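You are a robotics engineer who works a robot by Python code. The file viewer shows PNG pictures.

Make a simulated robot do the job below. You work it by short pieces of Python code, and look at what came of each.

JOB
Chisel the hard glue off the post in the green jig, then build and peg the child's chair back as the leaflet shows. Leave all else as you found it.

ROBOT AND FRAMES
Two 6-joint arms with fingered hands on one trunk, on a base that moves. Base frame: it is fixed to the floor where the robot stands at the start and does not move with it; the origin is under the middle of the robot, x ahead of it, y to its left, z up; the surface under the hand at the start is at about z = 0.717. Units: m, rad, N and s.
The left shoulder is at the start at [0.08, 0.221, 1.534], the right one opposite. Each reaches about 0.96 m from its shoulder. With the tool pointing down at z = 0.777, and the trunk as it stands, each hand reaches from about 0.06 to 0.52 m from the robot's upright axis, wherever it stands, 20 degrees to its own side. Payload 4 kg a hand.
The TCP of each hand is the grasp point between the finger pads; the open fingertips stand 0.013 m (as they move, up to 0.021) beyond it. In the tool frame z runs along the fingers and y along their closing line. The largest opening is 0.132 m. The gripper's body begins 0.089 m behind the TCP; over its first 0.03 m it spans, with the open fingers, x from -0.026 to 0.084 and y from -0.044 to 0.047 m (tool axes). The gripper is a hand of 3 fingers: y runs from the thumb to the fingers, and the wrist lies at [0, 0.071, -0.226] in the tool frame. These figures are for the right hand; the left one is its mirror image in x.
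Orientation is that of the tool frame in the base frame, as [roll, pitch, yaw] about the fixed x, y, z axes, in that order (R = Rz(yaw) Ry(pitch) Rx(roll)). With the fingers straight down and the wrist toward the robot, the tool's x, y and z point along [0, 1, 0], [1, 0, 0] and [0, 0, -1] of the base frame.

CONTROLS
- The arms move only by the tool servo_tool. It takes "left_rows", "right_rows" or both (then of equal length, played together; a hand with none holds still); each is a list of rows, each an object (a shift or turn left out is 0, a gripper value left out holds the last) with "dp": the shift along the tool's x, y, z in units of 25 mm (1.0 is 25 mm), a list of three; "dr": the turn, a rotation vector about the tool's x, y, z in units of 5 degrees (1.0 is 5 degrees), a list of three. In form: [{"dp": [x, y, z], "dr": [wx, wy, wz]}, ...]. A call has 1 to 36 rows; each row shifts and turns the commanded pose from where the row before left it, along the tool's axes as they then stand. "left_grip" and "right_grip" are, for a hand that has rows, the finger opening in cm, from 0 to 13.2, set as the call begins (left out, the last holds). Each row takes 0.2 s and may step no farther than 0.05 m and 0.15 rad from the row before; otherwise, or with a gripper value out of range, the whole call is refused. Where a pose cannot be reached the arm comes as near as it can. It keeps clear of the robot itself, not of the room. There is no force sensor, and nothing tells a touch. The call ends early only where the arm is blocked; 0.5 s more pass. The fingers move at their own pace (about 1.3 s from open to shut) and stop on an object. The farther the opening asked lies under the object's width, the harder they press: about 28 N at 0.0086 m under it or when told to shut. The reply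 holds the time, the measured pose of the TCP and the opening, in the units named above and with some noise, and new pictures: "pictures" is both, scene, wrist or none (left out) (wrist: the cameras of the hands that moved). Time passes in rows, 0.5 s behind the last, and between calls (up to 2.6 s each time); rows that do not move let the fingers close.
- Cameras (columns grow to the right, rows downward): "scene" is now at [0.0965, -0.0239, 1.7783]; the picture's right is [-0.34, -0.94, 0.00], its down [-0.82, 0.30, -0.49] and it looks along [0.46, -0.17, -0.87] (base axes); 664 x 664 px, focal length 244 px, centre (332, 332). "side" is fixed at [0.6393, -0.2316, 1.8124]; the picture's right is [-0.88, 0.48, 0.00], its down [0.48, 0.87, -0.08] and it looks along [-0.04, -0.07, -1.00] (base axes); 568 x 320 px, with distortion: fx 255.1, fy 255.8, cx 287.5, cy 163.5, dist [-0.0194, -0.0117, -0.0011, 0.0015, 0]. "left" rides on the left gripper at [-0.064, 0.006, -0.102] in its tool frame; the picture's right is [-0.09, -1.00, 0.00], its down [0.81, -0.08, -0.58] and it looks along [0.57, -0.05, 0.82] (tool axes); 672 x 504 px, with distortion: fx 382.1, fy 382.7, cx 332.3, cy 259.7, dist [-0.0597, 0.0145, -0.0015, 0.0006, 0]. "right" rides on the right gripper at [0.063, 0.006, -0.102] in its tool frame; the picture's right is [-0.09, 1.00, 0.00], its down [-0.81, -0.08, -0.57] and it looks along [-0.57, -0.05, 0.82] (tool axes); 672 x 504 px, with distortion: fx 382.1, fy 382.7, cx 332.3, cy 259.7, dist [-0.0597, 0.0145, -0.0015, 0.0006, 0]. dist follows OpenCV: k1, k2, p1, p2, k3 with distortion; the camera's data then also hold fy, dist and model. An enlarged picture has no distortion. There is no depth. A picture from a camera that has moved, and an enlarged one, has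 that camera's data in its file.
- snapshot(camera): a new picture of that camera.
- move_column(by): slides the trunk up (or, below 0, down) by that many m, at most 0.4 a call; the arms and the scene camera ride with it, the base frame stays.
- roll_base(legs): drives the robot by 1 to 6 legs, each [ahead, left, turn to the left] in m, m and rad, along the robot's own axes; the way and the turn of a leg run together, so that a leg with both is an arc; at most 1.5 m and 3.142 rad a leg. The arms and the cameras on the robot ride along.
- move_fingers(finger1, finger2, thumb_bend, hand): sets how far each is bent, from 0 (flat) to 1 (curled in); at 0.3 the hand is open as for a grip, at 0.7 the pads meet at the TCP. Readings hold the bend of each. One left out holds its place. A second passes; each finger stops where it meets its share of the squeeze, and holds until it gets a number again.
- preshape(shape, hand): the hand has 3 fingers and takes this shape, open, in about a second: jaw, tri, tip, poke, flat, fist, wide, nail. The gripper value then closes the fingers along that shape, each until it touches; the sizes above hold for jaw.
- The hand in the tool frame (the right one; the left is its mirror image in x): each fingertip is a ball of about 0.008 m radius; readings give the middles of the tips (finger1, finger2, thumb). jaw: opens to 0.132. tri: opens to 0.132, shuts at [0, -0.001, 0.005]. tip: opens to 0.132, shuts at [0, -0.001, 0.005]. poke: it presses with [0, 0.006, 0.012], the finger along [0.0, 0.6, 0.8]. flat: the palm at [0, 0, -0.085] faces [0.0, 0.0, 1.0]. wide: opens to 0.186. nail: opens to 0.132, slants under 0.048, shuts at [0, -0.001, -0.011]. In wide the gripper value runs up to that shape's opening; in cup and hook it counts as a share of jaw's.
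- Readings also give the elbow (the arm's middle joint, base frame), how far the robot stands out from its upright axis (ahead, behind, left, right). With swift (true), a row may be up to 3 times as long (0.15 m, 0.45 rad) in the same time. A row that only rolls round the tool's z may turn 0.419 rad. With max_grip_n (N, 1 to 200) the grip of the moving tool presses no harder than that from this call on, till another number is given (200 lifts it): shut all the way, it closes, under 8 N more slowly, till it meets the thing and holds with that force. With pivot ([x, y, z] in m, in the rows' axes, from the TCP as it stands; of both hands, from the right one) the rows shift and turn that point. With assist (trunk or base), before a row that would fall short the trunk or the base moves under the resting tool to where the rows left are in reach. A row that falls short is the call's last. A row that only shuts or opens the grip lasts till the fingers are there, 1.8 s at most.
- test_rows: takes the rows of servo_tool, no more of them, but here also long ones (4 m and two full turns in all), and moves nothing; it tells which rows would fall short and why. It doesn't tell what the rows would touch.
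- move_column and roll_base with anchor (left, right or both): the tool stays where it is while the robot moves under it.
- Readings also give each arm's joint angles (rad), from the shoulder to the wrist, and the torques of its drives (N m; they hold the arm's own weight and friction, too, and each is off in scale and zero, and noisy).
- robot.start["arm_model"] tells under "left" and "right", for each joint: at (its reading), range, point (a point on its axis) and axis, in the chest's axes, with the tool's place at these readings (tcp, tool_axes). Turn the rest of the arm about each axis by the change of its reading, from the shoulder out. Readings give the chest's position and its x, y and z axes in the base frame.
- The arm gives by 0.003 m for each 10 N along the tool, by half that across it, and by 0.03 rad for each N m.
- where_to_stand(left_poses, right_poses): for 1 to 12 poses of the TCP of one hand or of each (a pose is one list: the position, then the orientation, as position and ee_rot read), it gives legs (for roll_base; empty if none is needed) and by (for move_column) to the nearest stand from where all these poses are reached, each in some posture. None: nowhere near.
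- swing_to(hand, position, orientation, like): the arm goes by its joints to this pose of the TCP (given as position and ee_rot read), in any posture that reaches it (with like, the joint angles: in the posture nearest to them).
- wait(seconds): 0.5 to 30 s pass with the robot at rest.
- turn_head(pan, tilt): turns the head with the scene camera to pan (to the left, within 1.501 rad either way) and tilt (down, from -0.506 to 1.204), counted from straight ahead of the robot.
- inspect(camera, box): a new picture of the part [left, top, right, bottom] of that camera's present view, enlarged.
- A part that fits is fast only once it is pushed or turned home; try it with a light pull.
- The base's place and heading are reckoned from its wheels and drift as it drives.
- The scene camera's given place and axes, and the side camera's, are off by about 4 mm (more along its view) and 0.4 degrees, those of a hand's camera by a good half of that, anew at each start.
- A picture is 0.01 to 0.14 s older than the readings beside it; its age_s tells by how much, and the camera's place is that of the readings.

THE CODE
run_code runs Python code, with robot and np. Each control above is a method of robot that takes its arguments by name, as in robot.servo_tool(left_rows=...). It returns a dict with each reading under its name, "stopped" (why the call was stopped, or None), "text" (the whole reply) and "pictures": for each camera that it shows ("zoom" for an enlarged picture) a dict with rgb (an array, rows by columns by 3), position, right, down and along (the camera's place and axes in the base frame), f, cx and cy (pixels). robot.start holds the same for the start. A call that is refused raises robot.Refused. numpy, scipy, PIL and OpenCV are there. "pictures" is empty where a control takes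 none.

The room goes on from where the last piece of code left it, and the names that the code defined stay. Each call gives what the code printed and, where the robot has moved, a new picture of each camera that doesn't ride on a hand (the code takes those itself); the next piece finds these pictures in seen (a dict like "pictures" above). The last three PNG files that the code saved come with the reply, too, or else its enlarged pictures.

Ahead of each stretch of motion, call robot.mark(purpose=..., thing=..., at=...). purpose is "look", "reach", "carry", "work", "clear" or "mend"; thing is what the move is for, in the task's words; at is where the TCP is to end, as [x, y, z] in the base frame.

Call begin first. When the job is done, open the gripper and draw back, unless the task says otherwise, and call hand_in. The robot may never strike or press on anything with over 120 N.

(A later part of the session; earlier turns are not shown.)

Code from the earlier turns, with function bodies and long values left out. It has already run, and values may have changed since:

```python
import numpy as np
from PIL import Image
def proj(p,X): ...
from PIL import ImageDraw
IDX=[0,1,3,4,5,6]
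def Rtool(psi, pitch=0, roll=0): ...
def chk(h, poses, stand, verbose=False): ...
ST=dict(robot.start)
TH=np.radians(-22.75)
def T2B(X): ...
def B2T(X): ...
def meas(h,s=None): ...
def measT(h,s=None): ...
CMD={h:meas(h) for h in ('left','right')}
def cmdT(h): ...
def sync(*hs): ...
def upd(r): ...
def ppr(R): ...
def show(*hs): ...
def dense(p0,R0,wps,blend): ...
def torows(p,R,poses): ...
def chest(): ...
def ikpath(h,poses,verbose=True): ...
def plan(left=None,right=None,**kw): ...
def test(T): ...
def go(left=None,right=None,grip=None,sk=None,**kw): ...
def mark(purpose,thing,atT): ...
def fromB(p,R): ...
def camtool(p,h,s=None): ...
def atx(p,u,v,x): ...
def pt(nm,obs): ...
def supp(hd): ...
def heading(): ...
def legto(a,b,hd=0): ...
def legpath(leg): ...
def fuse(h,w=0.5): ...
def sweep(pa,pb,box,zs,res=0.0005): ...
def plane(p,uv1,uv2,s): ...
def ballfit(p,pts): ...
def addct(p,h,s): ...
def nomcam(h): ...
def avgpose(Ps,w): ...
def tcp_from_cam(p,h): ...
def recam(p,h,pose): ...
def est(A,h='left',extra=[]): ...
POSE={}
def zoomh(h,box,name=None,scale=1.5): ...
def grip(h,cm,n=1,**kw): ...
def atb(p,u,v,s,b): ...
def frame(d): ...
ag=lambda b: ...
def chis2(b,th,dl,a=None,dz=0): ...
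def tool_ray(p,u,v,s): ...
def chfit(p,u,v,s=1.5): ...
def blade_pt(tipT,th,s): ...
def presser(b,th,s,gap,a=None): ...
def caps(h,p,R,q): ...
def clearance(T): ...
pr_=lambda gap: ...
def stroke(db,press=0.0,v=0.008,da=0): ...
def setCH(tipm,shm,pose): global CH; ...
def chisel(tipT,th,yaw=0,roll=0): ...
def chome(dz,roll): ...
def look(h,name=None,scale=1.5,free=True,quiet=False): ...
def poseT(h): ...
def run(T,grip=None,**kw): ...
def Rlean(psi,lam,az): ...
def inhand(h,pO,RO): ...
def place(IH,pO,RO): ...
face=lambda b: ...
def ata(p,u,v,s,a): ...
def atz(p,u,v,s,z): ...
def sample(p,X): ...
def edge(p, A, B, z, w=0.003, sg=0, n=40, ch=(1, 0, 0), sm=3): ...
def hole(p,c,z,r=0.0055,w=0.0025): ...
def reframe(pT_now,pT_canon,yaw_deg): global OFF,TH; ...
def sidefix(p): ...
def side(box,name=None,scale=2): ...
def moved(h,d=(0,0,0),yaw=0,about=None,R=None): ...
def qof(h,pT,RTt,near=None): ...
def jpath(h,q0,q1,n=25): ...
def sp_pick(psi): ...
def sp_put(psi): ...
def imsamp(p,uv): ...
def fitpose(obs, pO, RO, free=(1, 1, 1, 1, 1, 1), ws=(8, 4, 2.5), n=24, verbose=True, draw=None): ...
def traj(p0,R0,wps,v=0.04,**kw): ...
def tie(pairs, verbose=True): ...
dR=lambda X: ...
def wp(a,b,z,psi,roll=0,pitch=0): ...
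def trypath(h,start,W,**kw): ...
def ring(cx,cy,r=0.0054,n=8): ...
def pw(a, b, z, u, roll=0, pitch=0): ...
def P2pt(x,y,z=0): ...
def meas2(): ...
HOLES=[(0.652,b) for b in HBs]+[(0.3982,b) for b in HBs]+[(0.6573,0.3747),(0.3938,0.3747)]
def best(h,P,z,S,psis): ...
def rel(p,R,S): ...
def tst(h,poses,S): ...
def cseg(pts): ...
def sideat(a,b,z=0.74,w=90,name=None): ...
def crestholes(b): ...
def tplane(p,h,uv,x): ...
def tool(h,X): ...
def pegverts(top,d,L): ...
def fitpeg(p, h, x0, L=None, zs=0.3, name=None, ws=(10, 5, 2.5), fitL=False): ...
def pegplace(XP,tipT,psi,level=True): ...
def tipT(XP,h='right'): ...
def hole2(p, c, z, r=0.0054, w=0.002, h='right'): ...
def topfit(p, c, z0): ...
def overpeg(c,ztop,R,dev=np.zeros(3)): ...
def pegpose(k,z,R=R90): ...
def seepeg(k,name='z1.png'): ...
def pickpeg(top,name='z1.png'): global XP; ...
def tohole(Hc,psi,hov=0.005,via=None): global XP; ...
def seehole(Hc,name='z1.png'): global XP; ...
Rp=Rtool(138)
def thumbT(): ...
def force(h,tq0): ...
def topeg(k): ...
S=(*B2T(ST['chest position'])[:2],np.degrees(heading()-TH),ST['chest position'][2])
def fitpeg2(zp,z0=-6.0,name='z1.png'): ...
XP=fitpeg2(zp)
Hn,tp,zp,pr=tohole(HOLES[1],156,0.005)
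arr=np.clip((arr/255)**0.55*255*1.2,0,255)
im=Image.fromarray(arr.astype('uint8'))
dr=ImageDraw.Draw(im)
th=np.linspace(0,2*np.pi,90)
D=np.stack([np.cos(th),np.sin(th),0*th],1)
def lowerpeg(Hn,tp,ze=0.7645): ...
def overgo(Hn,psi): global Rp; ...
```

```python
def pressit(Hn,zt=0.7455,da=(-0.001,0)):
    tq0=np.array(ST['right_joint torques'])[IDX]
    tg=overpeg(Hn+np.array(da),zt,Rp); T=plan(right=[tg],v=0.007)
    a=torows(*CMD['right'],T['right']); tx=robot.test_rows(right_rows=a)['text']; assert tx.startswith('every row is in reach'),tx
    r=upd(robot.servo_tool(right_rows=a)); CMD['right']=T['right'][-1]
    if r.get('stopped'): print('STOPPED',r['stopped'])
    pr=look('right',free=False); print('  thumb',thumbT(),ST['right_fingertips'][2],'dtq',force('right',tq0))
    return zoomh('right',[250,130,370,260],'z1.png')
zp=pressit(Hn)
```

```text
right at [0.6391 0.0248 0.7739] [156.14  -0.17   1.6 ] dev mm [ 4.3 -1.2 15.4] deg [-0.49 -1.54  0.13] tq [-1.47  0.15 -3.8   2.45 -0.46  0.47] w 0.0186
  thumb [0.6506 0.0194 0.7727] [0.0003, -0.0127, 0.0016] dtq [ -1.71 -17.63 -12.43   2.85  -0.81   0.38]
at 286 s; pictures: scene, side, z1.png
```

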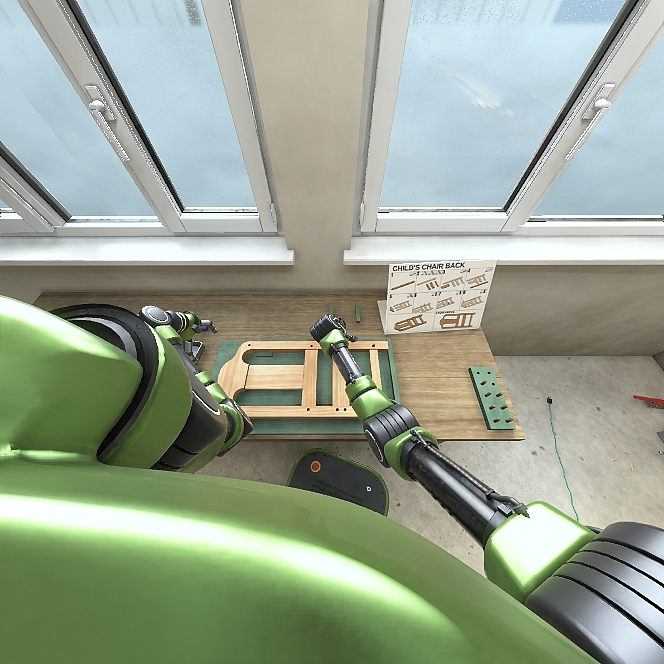

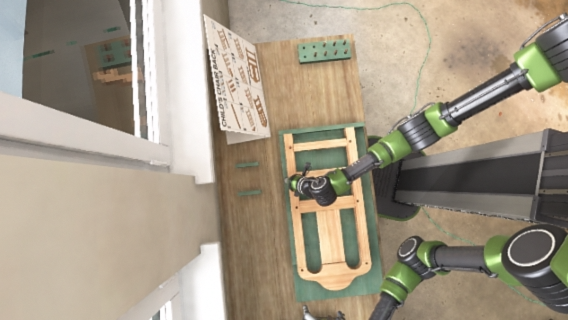

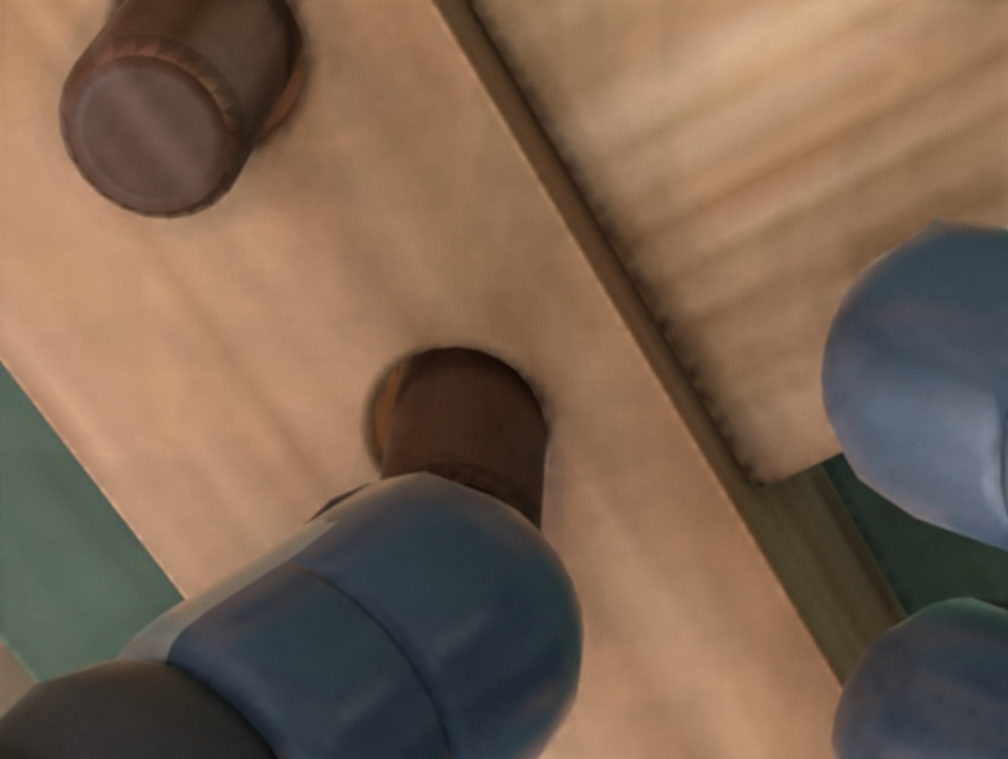

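```python
pp=np.array([*Hn,0.7635])-Rp@[0.007,0,0]; mark('work','peg',pp)
cP,cR=cmdT('right')
go(right=[(np.array([cP[0],cP[1],0.7835]),cR),(np.array([pp[0],pp[1],0.7835]),Rp),(pp,Rp)],v=0.014,blend=0.005)
pr=look('right','r.png'); zp=zoomh('right',[250,110,390,260],'z1.png'); print(ST['right_fingertips'],tool('right',[*Hn,0.7645])*1e3)
```

```text
right at [0.656  0.0234 0.7641] [156.06   0.1    0.02] dev mm [ 1.2 -1.9  0.6] deg [-0.1   0.02  0.06] tq [ 0.44 19.26  7.72 -0.39  0.47  0.08] w 0.0168
[[0.0122, 0.0172, 0.006], [-0.0121, 0.0169, 0.0047], [0.0006, -0.0184, 0.0052]] [ 5.9809  1.5257 -0.5161]
at 288 s; pictures: scene, side, r.png, z1.png
```

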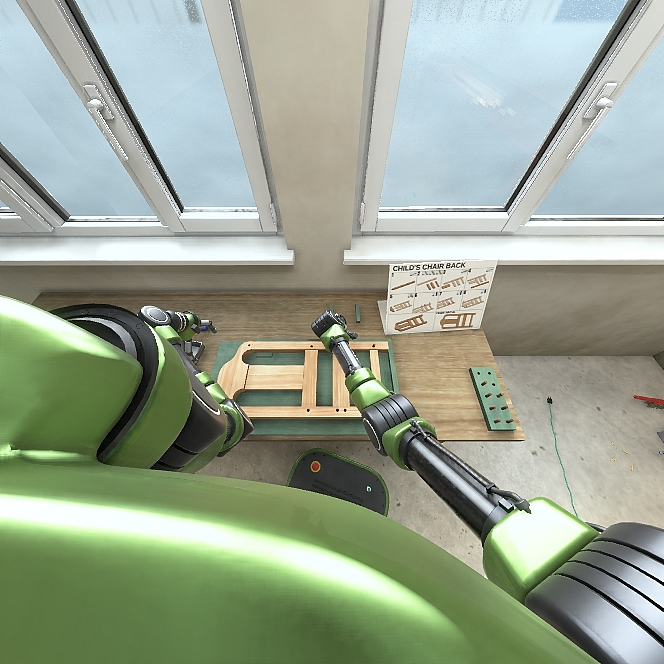

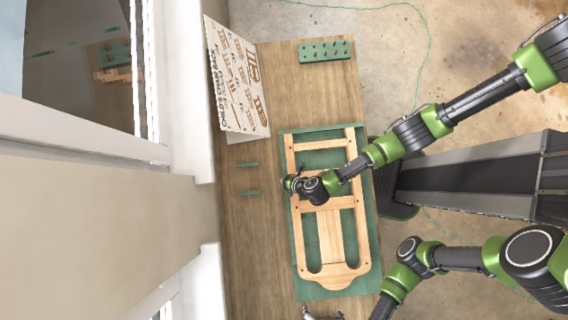

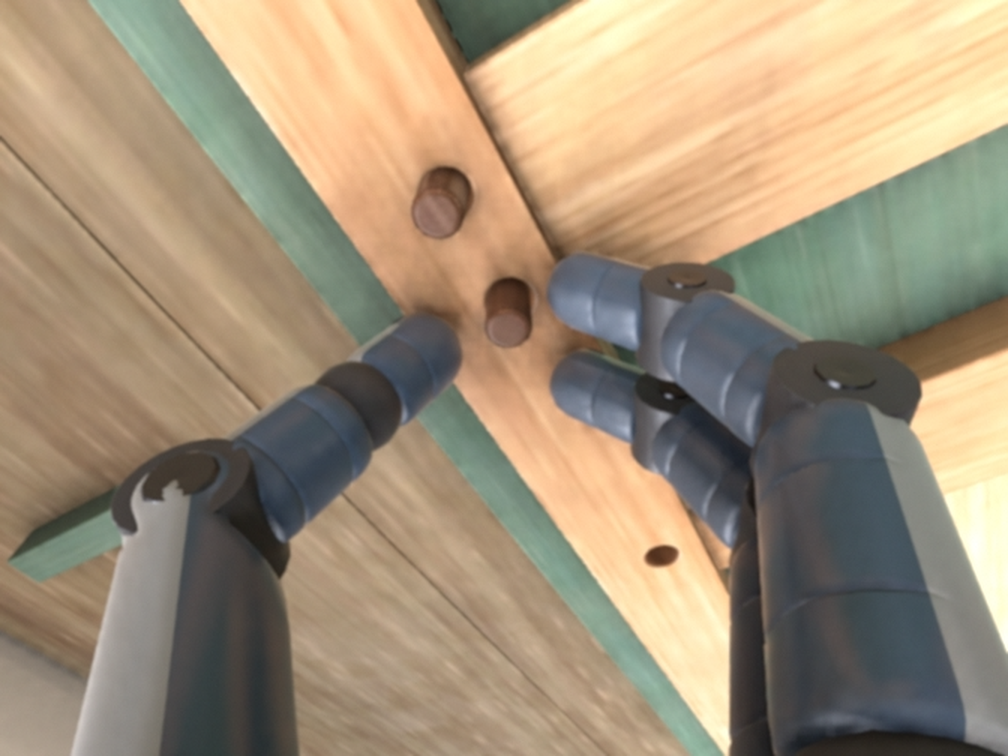

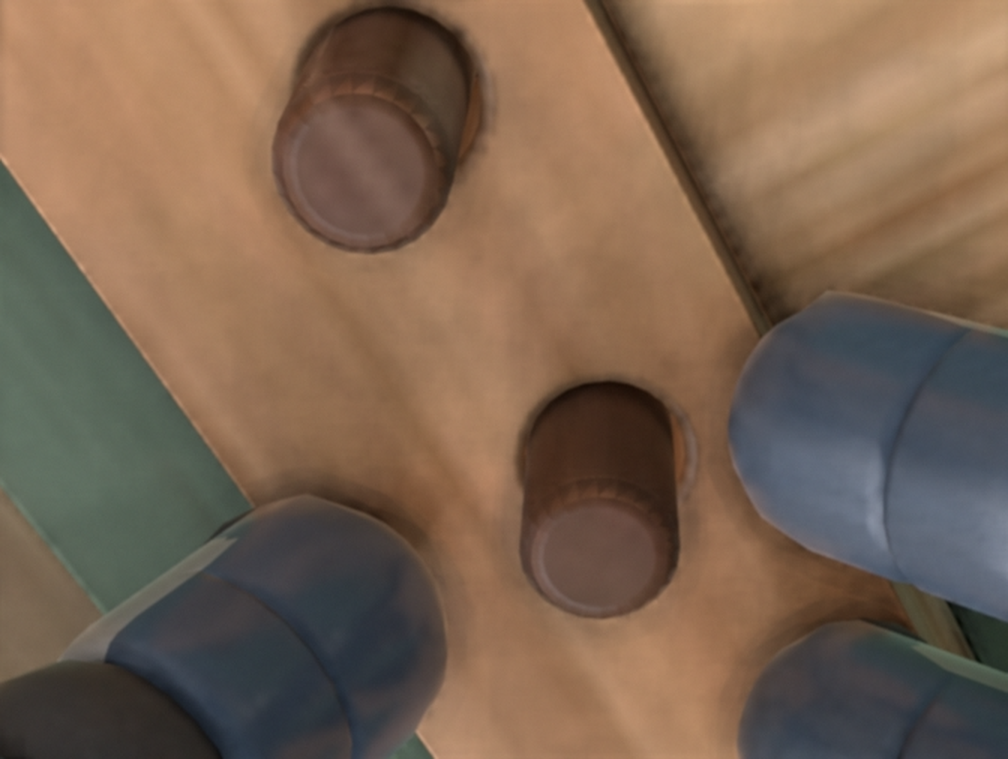

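```python
upd(robot.move_fingers(finger1=0.70,thumb_bend=0.70,hand='right')); print(ST['right_fingertips'],ST['right_bend'])
pr=look('right',free=False); zA=zoomh('right',[250,110,390,260],'z0.png'); tq0=np.array(ST['right_joint torques'])[IDX]
go(right=[moved('right',(0,0,0.005))],v=0.003)
pr=look('right',free=False); zB=zoomh('right',[250,110,390,260],'z1.png'); print(force('right',tq0),ST['right_fingertips'])
```

```text
[[0.012, 0.0133, 0.0059], [-0.0121, 0.0169, 0.0047], [0.0001, -0.0075, 0.0032]] [0.67, 0.65, 0.71]
  right at [0.6563 0.0237 0.7643] [156.07   0.09   0.01] dev mm [ 0.5 -0.   0.3] deg [0.   0.01 0.02] tq [ 0.43 18.22  7.19 -0.11  0.11 -0.02] w 0.0081
  right at [0.6554 0.0232 0.7684] [156.01   0.07   0.08] dev mm [-0.5 -0.4 -0.6] deg [-0.01 -0.07 -0.04] tq [-0.13 20.08  8.45 -0.29  0.35  0.07] w 0.0085
[-0.56  1.86  1.26 -0.18  0.24  0.09] [[0.0122, 0.012, 0.0069], [-0.0121, 0.0169, 0.0047], [-0.0005, -0.0075, 0.0042]]
at 291 s; pictures: scene, side, z0.png, z1.png
```

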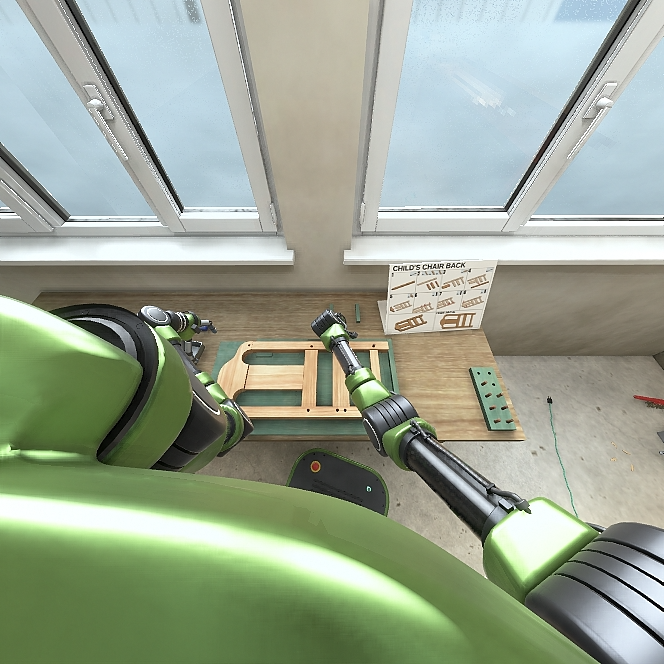

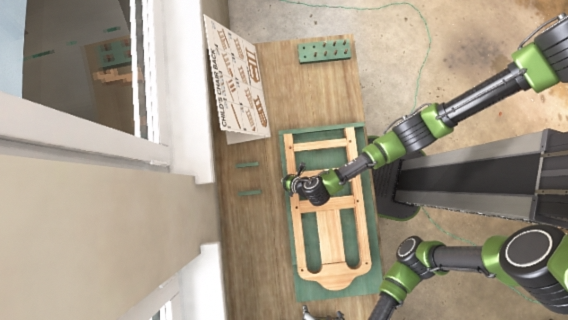

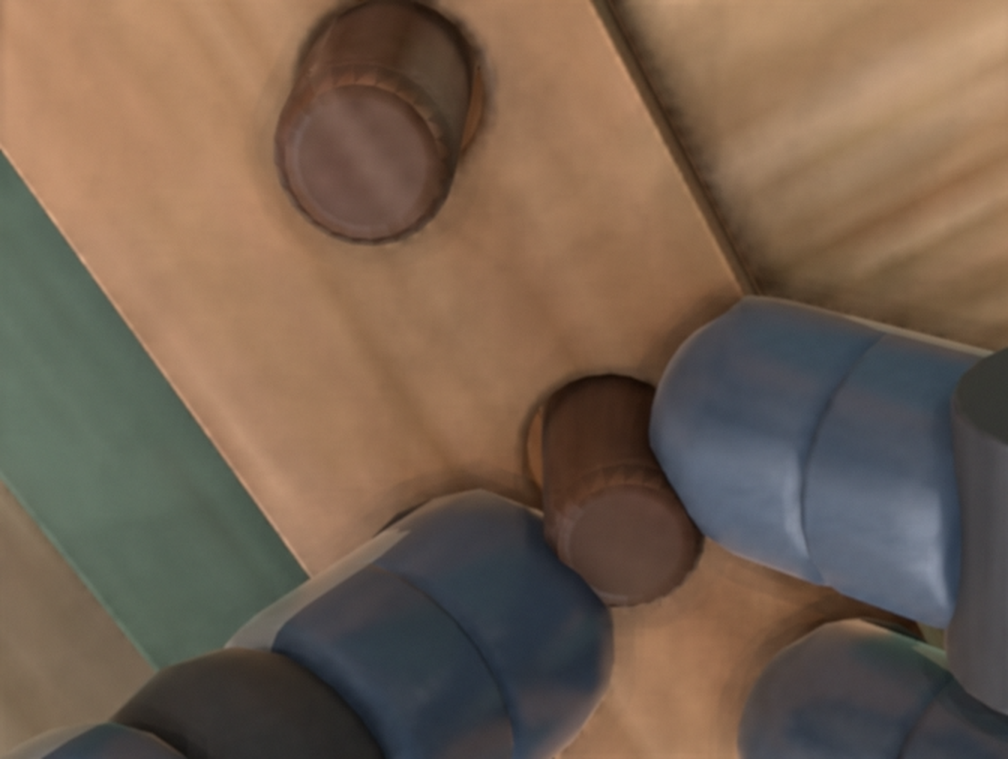

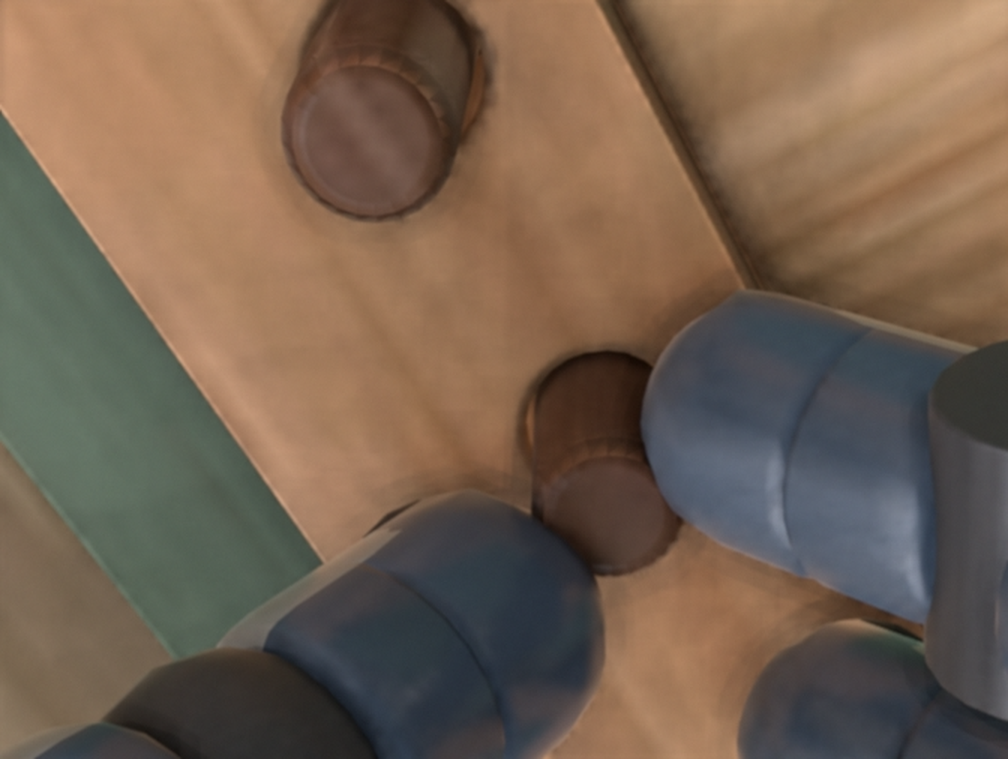

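```python
XN=np.array([8.0,1.5,-6.0,4.9,-1.3])
def holem(i,S,psis):
    o_=[]
    for ps_ in psis:
        tg=pegplace(XN,[*HOLES[i],0.753],ps_); pp=overpeg(HOLES[i],0.745,Rtool(ps_))
        m=chk('right',[(tg[0]+[0,0,0.035],tg[1]),(tg[0]-[0,0,0.023],tg[1]),pp],S)
        o_.append(m[0] if (m[0]>0 and m[1][0][5]<0) else -1)
    j=int(np.argmax(o_)); return round(o_[j],2),psis[j]
def pegm(k,S,psis=(50,60,70,80,90,100)):
    o_=[]
    for ps_ in psis:
        m=chk('right',[pegpose(k,0.7475,Rtool(ps_)),pegpose(k,0.80,Rtool(ps_))],S); o_.append(m[0] if (m[0]>0 and m[1][0][5]<0) else -1)
    j=int(np.argmax(o_)); return round(o_[j],2),psis[j]
PS_=list(range(110,215,10))
for S_ in [S,(*S[:3],1.30),(0.088,0.045,-10,1.357),(0.088,0.07,-10,1.357),(0.088,0.07,-10,1.33),(0.108,0.05,0,1.357),(0.108,0.10,0,1.357),(0.108,0.13,0,1.33),(0.108,0.17,0,1.357),(0.108,0.17,0,1.32)]:
    print(np.round(S_,3)); print('   holes',[(i,)+holem(i,S_,PS_) for i in (0,7,6,5,4,8,9)]); print('   pegs',[(k,)+pegm(k,S_) for k in [(3,0),(2,1),(2,0),(1,1),(1,0),(0,1),(0,0)]])
```

```text
[  0.073   0.044 -20.034   1.357]
   holes [(0, np.float64(0.1), 200), (7, np.float64(0.5), 150), (6, np.float64(0.52), 170), (5, np.float64(0.5), 180), (4, np.float64(0.52), 180), (8, -1, 110), (9, -1, 110)]
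   pegs [((3, 0), np.float64(0.74), 100), ((2, 1), np.float64(0.73), 90), ((2, 0), np.float64(0.67), 100), ((1, 1), np.float64(0.72), 90), ((1, 0), np.float64(0.67), 90), ((0, 1), np.float64(0.65), 80), ((0, 0), np.float64(0.69), 90)]
[  0.073   0.044 -20.034   1.3  ]
   holes [(0, np.float64(0.28), 180), (7, np.float64(0.36), 160), (6, np.float64(0.38), 180), (5, np.float64(0.42), 180), (4, np.float64(0.44), 190), (8, -1, 110), (9, np.float64(0.36), 210)]
   pegs [((3, 0), np.float64(0.63), 100), ((2, 1), np.float64(0.59), 90), ((2, 0), np.float64(0.6), 100), ((1, 1), np.float64(0.59), 90), ((1, 0), np.float64(0.53), 90), ((0, 1), np.float64(0.57), 90), ((0, 0), np.float64(0.54), 90)]
[  0.088   0.045 -10.      1.357]
   holes [(0, np.float64(0.42), 180), (7, np.float64(0.39), 150), (6, np.float64(0.48), 180), (5, np.float64(0.53), 180), (4, np.float64(0.54), 190), (8, -1, 110), (9, np.float64(0.3), 210)]
   pegs [((3, 0), np.float64(0.67), 90), ((2, 1), np.float64(0.7), 90), ((2, 0), np.float64(0.68), 90), ((1, 1), np.float64(0.66), 80), ((1, 0), np.float64(0.68), 90), ((0, 1), np.float64(0.68), 80), ((0, 0), np.float64(0.63), 80)]
[  0.088   0.07  -10.      1.357]
   holes [(0, np.float64(0.47), 180), (7, np.float64(0.39), 140), (6, np.float64(0.46), 170), (5, np.float64(0.48), 180), (4, np.float64(0.55), 190), (8, -1, 110), (9, np.float64(0.48), 210)]
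   pegs [((3, 0), np.float64(0.71), 90), ((2, 1), np.float64(0.68), 80), ((2, 0), np.float64(0.71), 90), ((1, 1), np.float64(0.69), 80), ((1, 0), np.float64(0.65), 90), ((0, 1), np.float64(0.69), 80), ((0, 0), np.float64(0.66), 80)]
[  0.088   0.07  -10.      1.33 ]
   holes [(0, np.float64(0.56), 170), (7, np.float64(0.33), 140), (6, np.float64(0.4), 170), (5, np.float64(0.42), 180), (4, np.float64(0.48), 190), (8, -1, 110), (9, np.float64(0.49), 210)]
   pegs [((3, 0), np.float64(0.64), 90), ((2, 1), np.float64(0.64), 90), ((2, 0), np.float64(0.64), 90), ((1, 1), np.float64(0.62), 80), ((1, 0), np.float64(0.61), 90), ((0, 1), np.float64(0.64), 80), ((0, 0), np.float64(0.6), 80)]
[0.108 0.05  0.    1.357]
   holes [(0, np.float64(0.64), 170), (7, np.float64(0.3), 130), (6, np.float64(0.38), 170), (5, np.float64(0.41), 180), (4, np.float64(0.53), 200), (8, -1, 110), (9, np.float64(0.54), 210)]
   pegs [((3, 0), np.float64(0.7), 90), ((2, 1), np.float64(0.68), 80), ((2, 0), np.float64(0.64), 90), ((1, 1), np.float64(0.68), 80), ((1, 0), np.float64(0.66), 80), ((0, 1), np.float64(0.65), 70), ((0, 0), np.float64(0.64), 80)]
[0.108 0.1   0.    1.357]
   holes [(0, np.float64(0.59), 170), (7, np.float64(0.3), 120), (6, np.float64(0.33), 150), (5, np.float64(0.37), 160), (4, np.float64(0.48), 190), (8, -1, 110), (9, np.float64(0.58), 210)]
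   pegs [((3, 0), np.float64(0.68), 80), ((2, 1), np.float64(0.72), 80), ((2, 0), np.float64(0.69), 80), ((1, 1), np.float64(0.68), 70), ((1, 0), np.float64(0.67), 80), ((0, 1), np.float64(0.7), 70), ((0, 0), np.float64(0.66), 70)]
[0.108 0.13  0.    1.33 ]
   holes [(0, np.float64(0.51), 160), (7, np.float64(0.24), 110), (6, np.float64(0.24), 150), (5, np.float64(0.27), 150), (4, np.float64(0.38), 180), (8, np.float64(0.2), 210), (9, np.float64(0.52), 210)]
   pegs [((3, 0), np.float64(0.66), 80), ((2, 1), np.float64(0.66), 80), ((2, 0), np.float64(0.66), 80), ((1, 1), np.float64(0.65), 70), ((1, 0), np.float64(0.6), 80), ((0, 1), np.float64(0.67), 70), ((0, 0), np.float64(0.62), 70)]
[0.108 0.17  0.    1.357]
   holes [(0, np.float64(0.59), 160), (7, np.float64(0.31), 110), (6, np.float64(0.3), 130), (5, np.float64(0.32), 140), (4, np.float64(0.4), 170), (8, np.float64(0.26), 200), (9, np.float64(0.54), 200)]
   pegs [((3, 0), np.float64(0.63), 80), ((2, 1), np.float64(0.59), 80), ((2, 0), np.float64(0.7), 70), ((1, 1), np.float64(0.66), 70), ((1, 0), np.float64(0.71), 70), ((0, 1), np.float64(0.71), 60), ((0, 0), np.float64(0.71), 70)]
[0.108 0.17  0.    1.32 ]
   holes [(0, np.float64(0.5), 160), (7, np.float64(0.21), 110), (6, np.float64(0.2), 130), (5, np.float64(0.23), 140), (4, np.float64(0.31), 170), (8, np.float64(0.38), 190), (9, np.float64(0.47), 210)]
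   pegs [((3, 0), np.float64(0.7), 80), ((2, 1), np.float64(0.67), 70), ((2, 0), np.float64(0.65), 80), ((1, 1), np.float64(0.69), 70), ((1, 0), np.float64(0.63), 70), ((0, 1), np.float64(0.64), 70), ((0, 0), np.float64(0.64), 70)]
at 291 s; pictures: none, as the robot has not moved
```

```python
def pathposes(k,psk,i,psh):
    Rk=Rtool(psk); tg=pegplace(XN,[*HOLES[i],0.753],psh); pp=overpeg(HOLES[i],0.745,Rtool(psh))
    return [pegpose(k,0.82,Rk),pegpose(k,0.7475,Rk),pegpose(k,0.82,Rk),(tg[0]+[0,0,0.035],tg[1]),(tg[0]-[0,0,0.023],tg[1]),(pp[0]+[0,0,0.035],pp[1]),pp]
SC={'now-6':(*S[:3],1.30),'m10':(0.088,0.07,-10,1.357),'h0':(0.108,0.06,0,1.357),'h0b':(0.108,0.17,0,1.357)}
jobs=[((3,0),0),((2,1),7),((2,0),6),((1,1),5),((1,0),4),((0,1),9),((0,0),8)]
for nm,S_ in SC.items():
    print(nm)
    for k,i in jobs:
        mk,psk=pegm(k,S_); mh,psh=holem(i,S_,PS_)
        if mh<0: print('  ',k,i,'no'); continue
        psh=min(psh,170) if i<8 else psh
        print('  ',k,psk,i,psh,tst('right',[rel_ for rel_ in pathposes(k,psk,i,psh)],S_)[:200])
```

```text
now-6
   (3, 0) 100 0 170 ok
   (2, 1) 90 7 160 ok
   (2, 0) 100 6 170 ok
   (1, 1) 90 5 170 ok
   (1, 0) 90 4 170 ok
   (0, 1) 90 9 210 right hand would fall short: row 4, 5, 6, 7 (row 4: the arm would meet the other arm; short by 0.197 m and 0.436 rad; no clear posture reaches the last pose from here; it does with the base -0.071 m a
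   (0, 0) 8 no
m10
   (3, 0) 90 0 170 ok
   (2, 1) 80 7 140 ok
   (2, 0) 90 6 170 ok
   (1, 1) 80 5 170 ok
   (1, 0) 90 4 170 ok
   (0, 1) 80 9 210 right hand would fall short: row 4, 5, 6, 7 (row 4: the arm would meet the other arm; short by 0.091 m and 0.227 rad; the last pose is in reach with the trunk moved by 0.1 m; with assist the robot loo
   (0, 0) 8 no
h0
   (3, 0) 90 0 170 ok
   (2, 1) 80 7 130 ok
   (2, 0) 80 6 170 ok
   (1, 1) 80 5 170 right hand would fall short: row 4, 5, 6, 7 (row 4: the arm would meet the robot's body; short by 0.356 m and 0.942 rad; another posture of the arm reaches the last pose; with assist the robot looks f
   (1, 0) 80 4 170 right hand would fall short: row 4, 5, 6, 7 (row 4: the arm would meet the robot's body; short by 0.45 m and 1.065 rad; another posture of the arm reaches the last pose; with assist the robot looks fo
   (0, 1) 70 9 210 right hand would fall short: row 4, 5, 6, 7 (row 4: the arm would meet the robot's body; short by 0.747 m and 1.92 rad; another posture of the arm reaches the last pose; with assist the robot looks fo
   (0, 0) 8 no
h0b
   (3, 0) 80 0 160 ok
   (2, 1) 80 7 110 ok
   (2, 0) 70 6 130 ok
   (1, 1) 70 5 140 right hand would fall short: row 4, 5, 6, 7 (row 4: the arm would meet the robot's body; short by 0.23 m and 0.454 rad; another posture of the arm reaches the last pose; with assist the robot looks fo
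   (1, 0) 70 4 170 right hand would fall short: row 4, 5, 6, 7 (row 4: the arm would meet the robot's body; short by 0.349 m and 0.925 rad; another posture of the arm reaches the last pose; with assist the robot looks f
   (0, 1) 60 9 200 right hand would fall short: row 4, 5, 6, 7 (row 4: the arm would meet the robot's body; short by 0.638 m and 1.623 rad; another posture of the arm reaches the last pose; with assist the robot looks f
   (0, 0) 70 8 200 ok
at 291 s; pictures: scene, side
```

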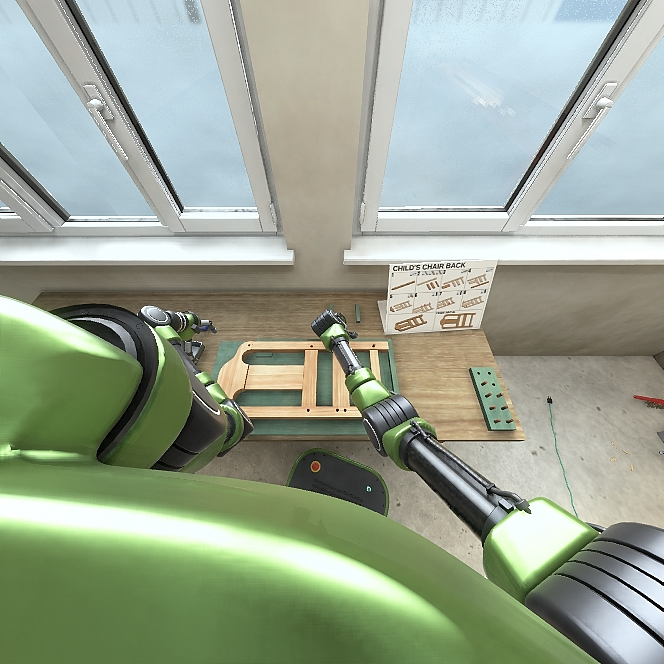

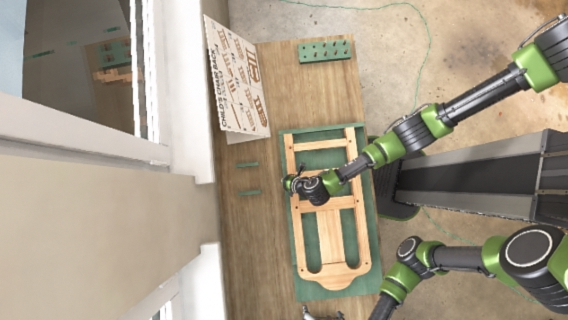

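```python
GX=0.0072
k=(3,0); mark('clear','peg',cmdT('right')[0]+[0,0,0.04]); grip('right',1.8)
mark('reach','peg',pegpose(k,0.7475)[0]); cP,cR=cmdT('right'); e=pegpose(k,0.775+0.055)
go(right=[(np.array([cP[0],cP[1],0.815]),cR),e],v=0.047,blend=0.025)
print(B2T(meas('left')[0]))
r=upd(robot.move_column(by=-0.055)); sync(); print(r['stopped'],ST['chest position'],B2T(meas('left')[0]),ST['right_fingertips'])
top=seepeg(k)
```

```text
[0.6033 0.4977 0.8491]
None [0.0806, 0.0173, 1.3048] [0.6041 0.4959 0.7943] [[0.0122, 0.0175, 0.0046], [-0.0123, 0.0167, 0.0047], [0.0002, -0.0176, 0.0044]]
  right at [ 0.5071 -0.5293  0.7736] [90.01 -0.2  -0.07] dev mm [0.4 0.  0. ] deg [-0.02 -0.03 -0.04] tq [ 0.81 15.55  8.06 -0.48  0.46  0.1 ] w 0.018
 peg top [ 0.5    -0.5295] in tool [ 7.1 -0.2 23.1]
at 297 s; pictures: scene, side, z1.png
```

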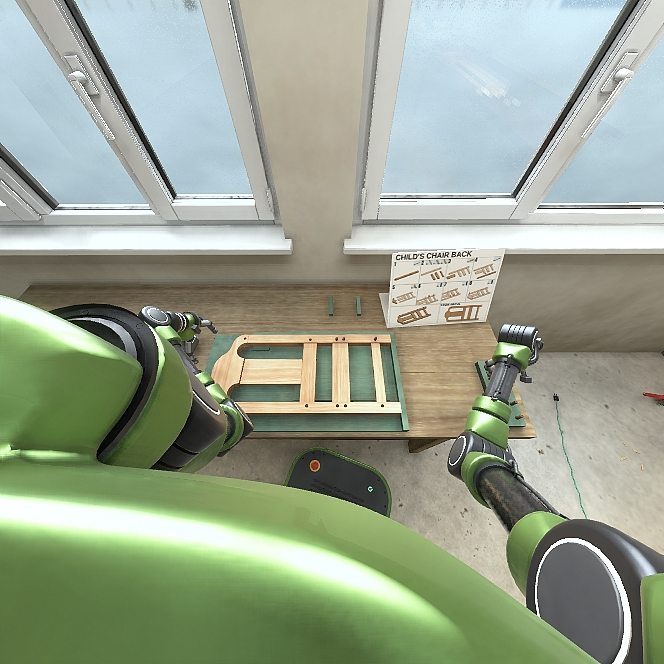

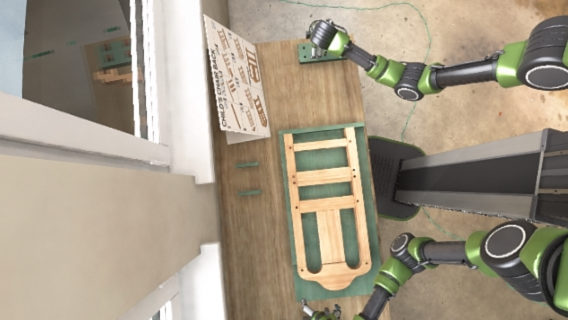

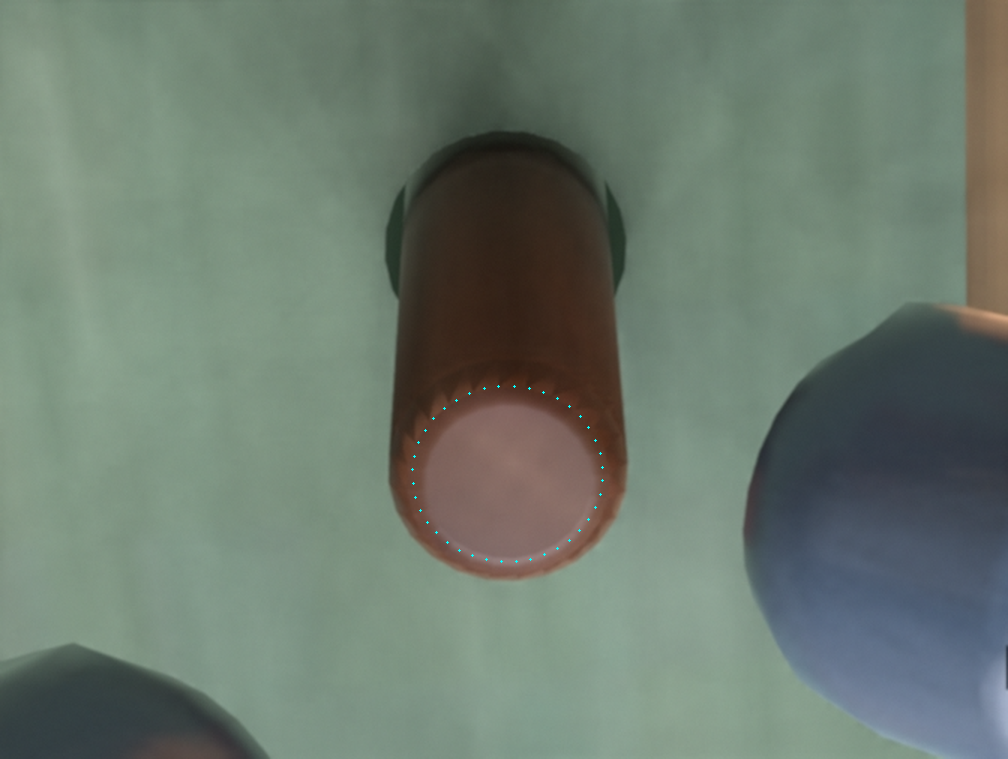

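```python
def pickpeg(top,name='z1.png'):
    global XP
    pT,RTt=poseT('right'); d=np.array([*top,0.7475])-RTt@[GX,0,0]-pT
    go(right=[moved('right',(d[0],d[1],-0.008)),moved('right',d)],v=0.012,blend=0.005)
    pr=look('right'); print('  peg in tool',np.round(tool('right',[*top,0.751])*1e3,1))
    upd(robot.move_fingers(finger1=0.70,thumb_bend=0.70,hand='right')); print(' ',ST['right_fingertips'],ST['right_bend'])
    zt=POSE['right'][0][2]; mark('carry','peg',cmdT('right')[0]+[0,0,0.052])
    go(right=[moved('right',(0,0,0.052))],v=0.018,acc=0.3)
    pr=look('right'); zp=zoomh('right',[280,130,380,260])
    XP=fitpeg2(zp,(zt-0.751)*1e3-1.3,name)
    return zp
zp=pickpeg(top)
S=(*B2T(ST['chest position'])[:2],np.degrees(heading()-TH),ST['chest position'][2])
for ps_ in (165,175,185):
    tg=pegplace(XP,[*HOLES[0],0.753],ps_); pp=overpeg(HOLES[0],0.745,Rtool(ps_))
    m=chk('right',[(tg[0]+[0,0,0.035],tg[1]),(tg[0]-[0,0,0.023],tg[1]),pp],S); print(ps_,round(m[0],2),[None if q is None else np.round(q[[2,4,5]],2) for q in m[1]])
```

```text
right at [ 0.5076 -0.5294  0.7477] [90.01 -0.15 -0.14] dev mm [0.4 0.1 0.2] deg [ 0.06  0.03 -0.01] tq [ 0.89 15.35  8.48 -0.4   0.5   0.07] w 0.018
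  peg in tool [ 7.5 -0.1 -3.4]
  [[0.0115, 0.0094, 0.0057], [-0.0123, 0.0167, 0.0047], [0.0003, -0.0091, 0.0046]] [0.68, 0.65, 0.7]
  right at [ 0.5079 -0.5298  0.7982] [90.01 -0.21 -0.06] dev mm [ 0.5 -0.4 -1.5] deg [-0.05 -0.04  0.  ] tq [ 0.32 15.32  7.88 -0.38  0.54  0.08] w 0.0069
 peg top [ 9.14  0.72 -6.59] tip [ 4.97 -2.01] tilt deg [-5.8 -3.8] n 141 res 0.21
165 -0.02 [array([ 0.77, -1.25, -2.25]), array([ 0.43, -1.04, -2.1 ]), array([ 0.89, -1.11, -2.14])]
175 0.15 [array([ 0.86, -1.2 , -2.44]), array([ 0.6 , -1.02, -2.32]), array([ 0.96, -1.04, -2.35])]
185 0.26 [array([ 0.94, -1.16, -2.63]), array([ 0.71, -0.98, -2.54]), array([ 1.02, -0.98, -2.58])]
at 301 s; pictures: scene, side, z1.png
```

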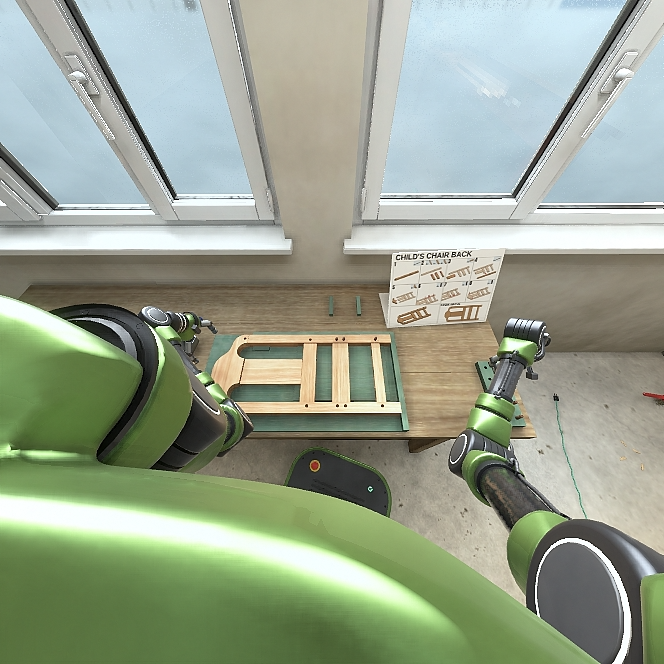

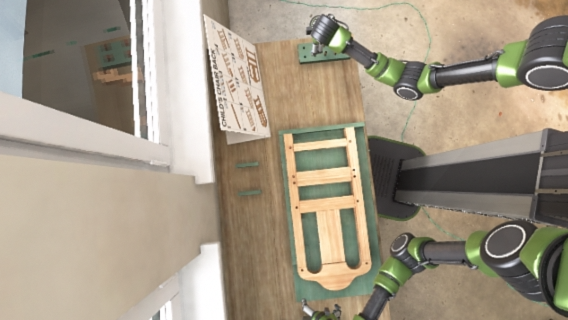

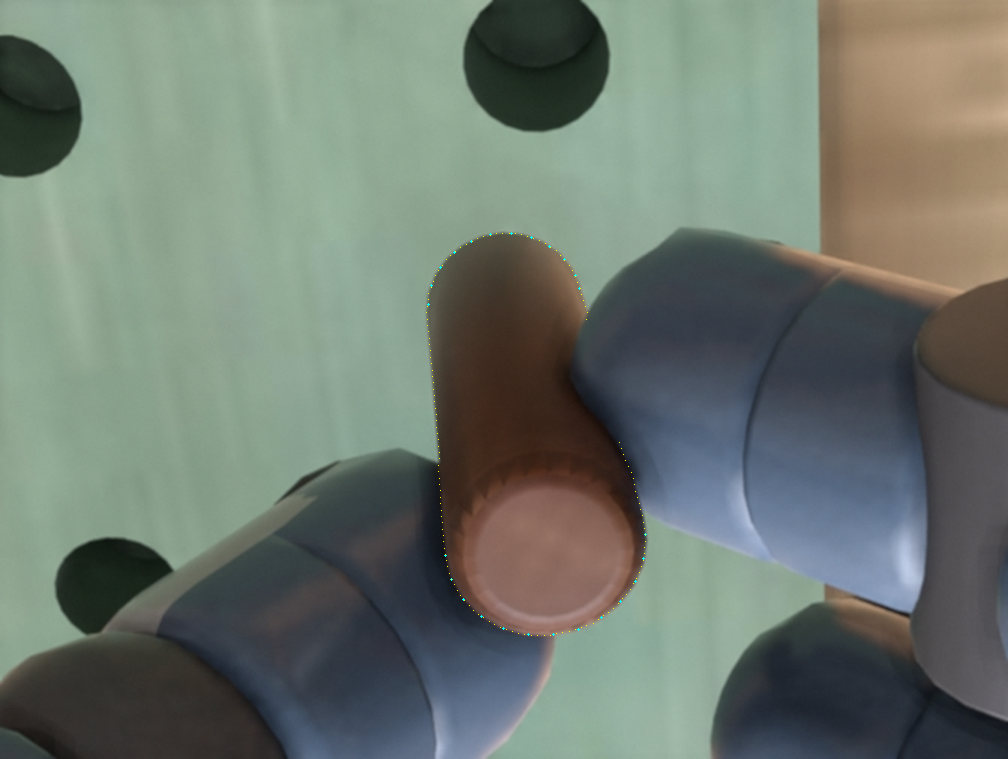

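```python
DH=np.array([-0.0005,-0.0015])
Hn,tp,zp,pr=tohole(HOLES[0],182,0.005)
```

```text
right at [0.6511 0.1299 0.7867] [-178.03    5.75   -3.78] dev mm [-0.3  0.8  0.2] deg [ 0.09 -0.06 -0.22] tq [ 0.92 21.36  8.68 -0.31  0.46  0.05] w 0.0067
 peg top [ 9.33  0.72 -6.59] tip [ 4.94 -2.45] tilt deg [-6.1 -4.4] n 144 res 0.35
 hole [0.6513 0.1209] 5.84 tip [0.6517 0.1213 0.7531] err mm [0.4 0.4] axis [0.6 0.4]
at 306 s; pictures: scene, side, r.png, z1.png
```

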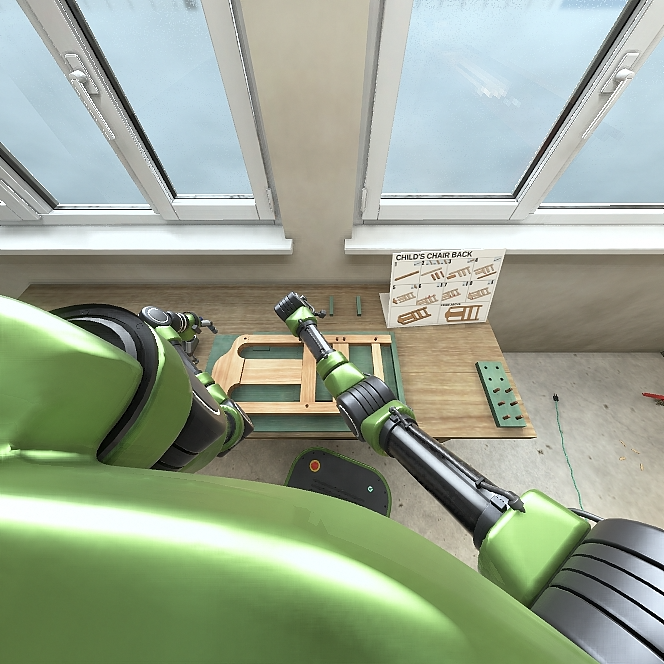

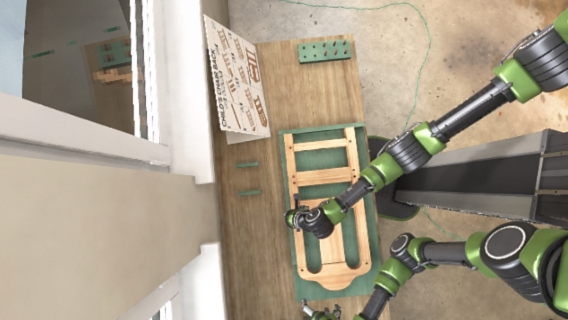

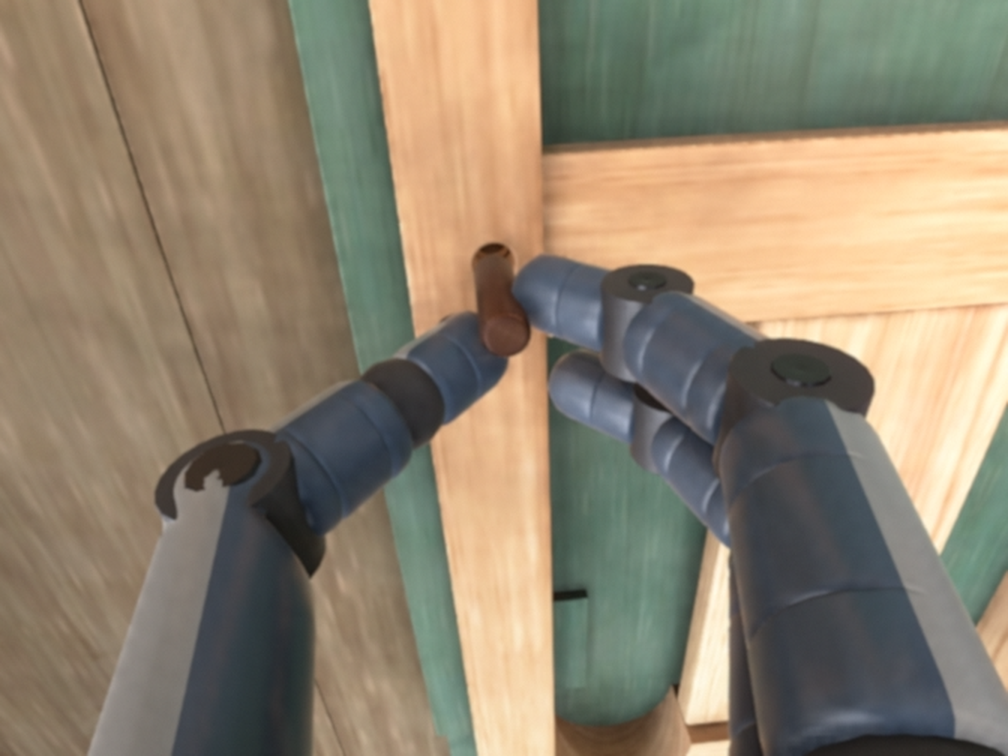

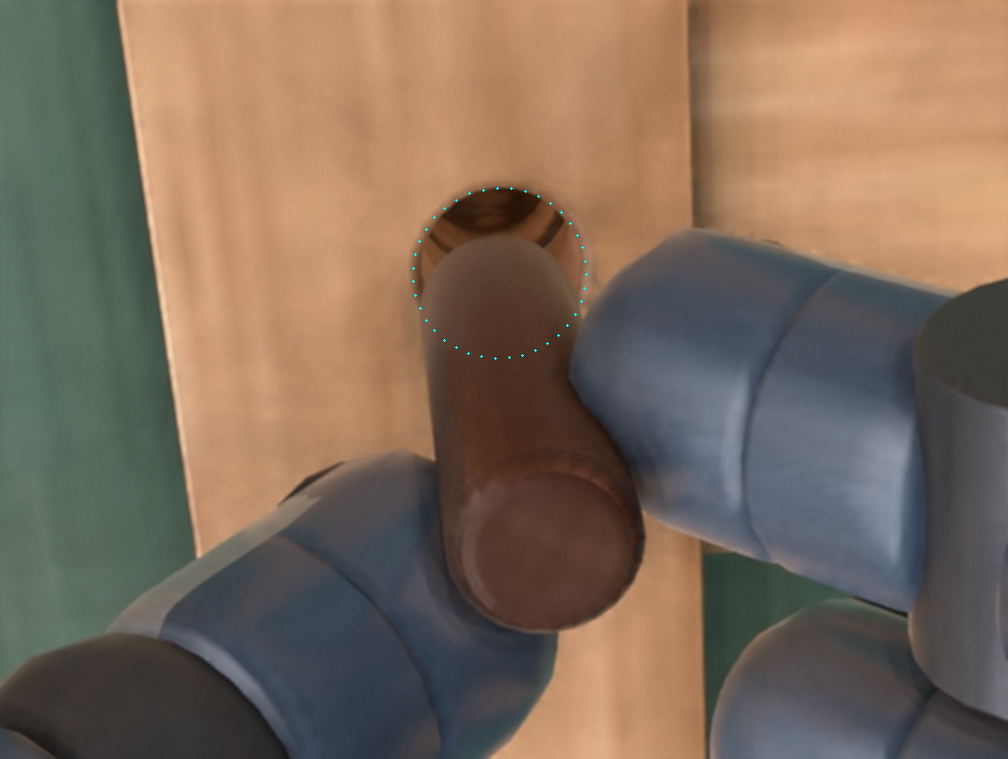

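```python
X2=lowerpeg(Hn+[-0.0003,0],tp)
assert tipT(X2)[0][2]<0.737
overgo(Hn,182)
```

```text
right at [0.6513 0.1288 0.7659] [-178.08    5.7    -3.75] dev mm [ 0.8 -0.4  1.4] deg [ 0.09 -0.05 -0.13] tq [ 0.49 21.48  8.54 -0.27  0.38  0.  ] w 0.0067
 peg top [ 9.4   0.7  -6.61] tip [ 4.82 -2.43] tilt deg [-6.4 -4.4] n 145 res 0.50
 tip [0.6518 0.1207 0.7325] slip [ 0.07 -0.01 -0.02 -0.12  0.02]
 top after release (9.021025451949544, np.float64(0.7639999999999991))
  right at [0.6341 0.1186 0.7898] [-178.07   -0.11    0.07] dev mm [ 0.6 -1.7  1.3] deg [ 0.11 -0.07 -0.07] tq [ 0.84 19.19  8.56 -0.15  0.67  0.05] w 0.0172
 thumb [0.6517 0.1191 0.7862] err [ 0.4 -1.8]
at 310 s; pictures: scene, side, z0.png, r.png, z1.png
```

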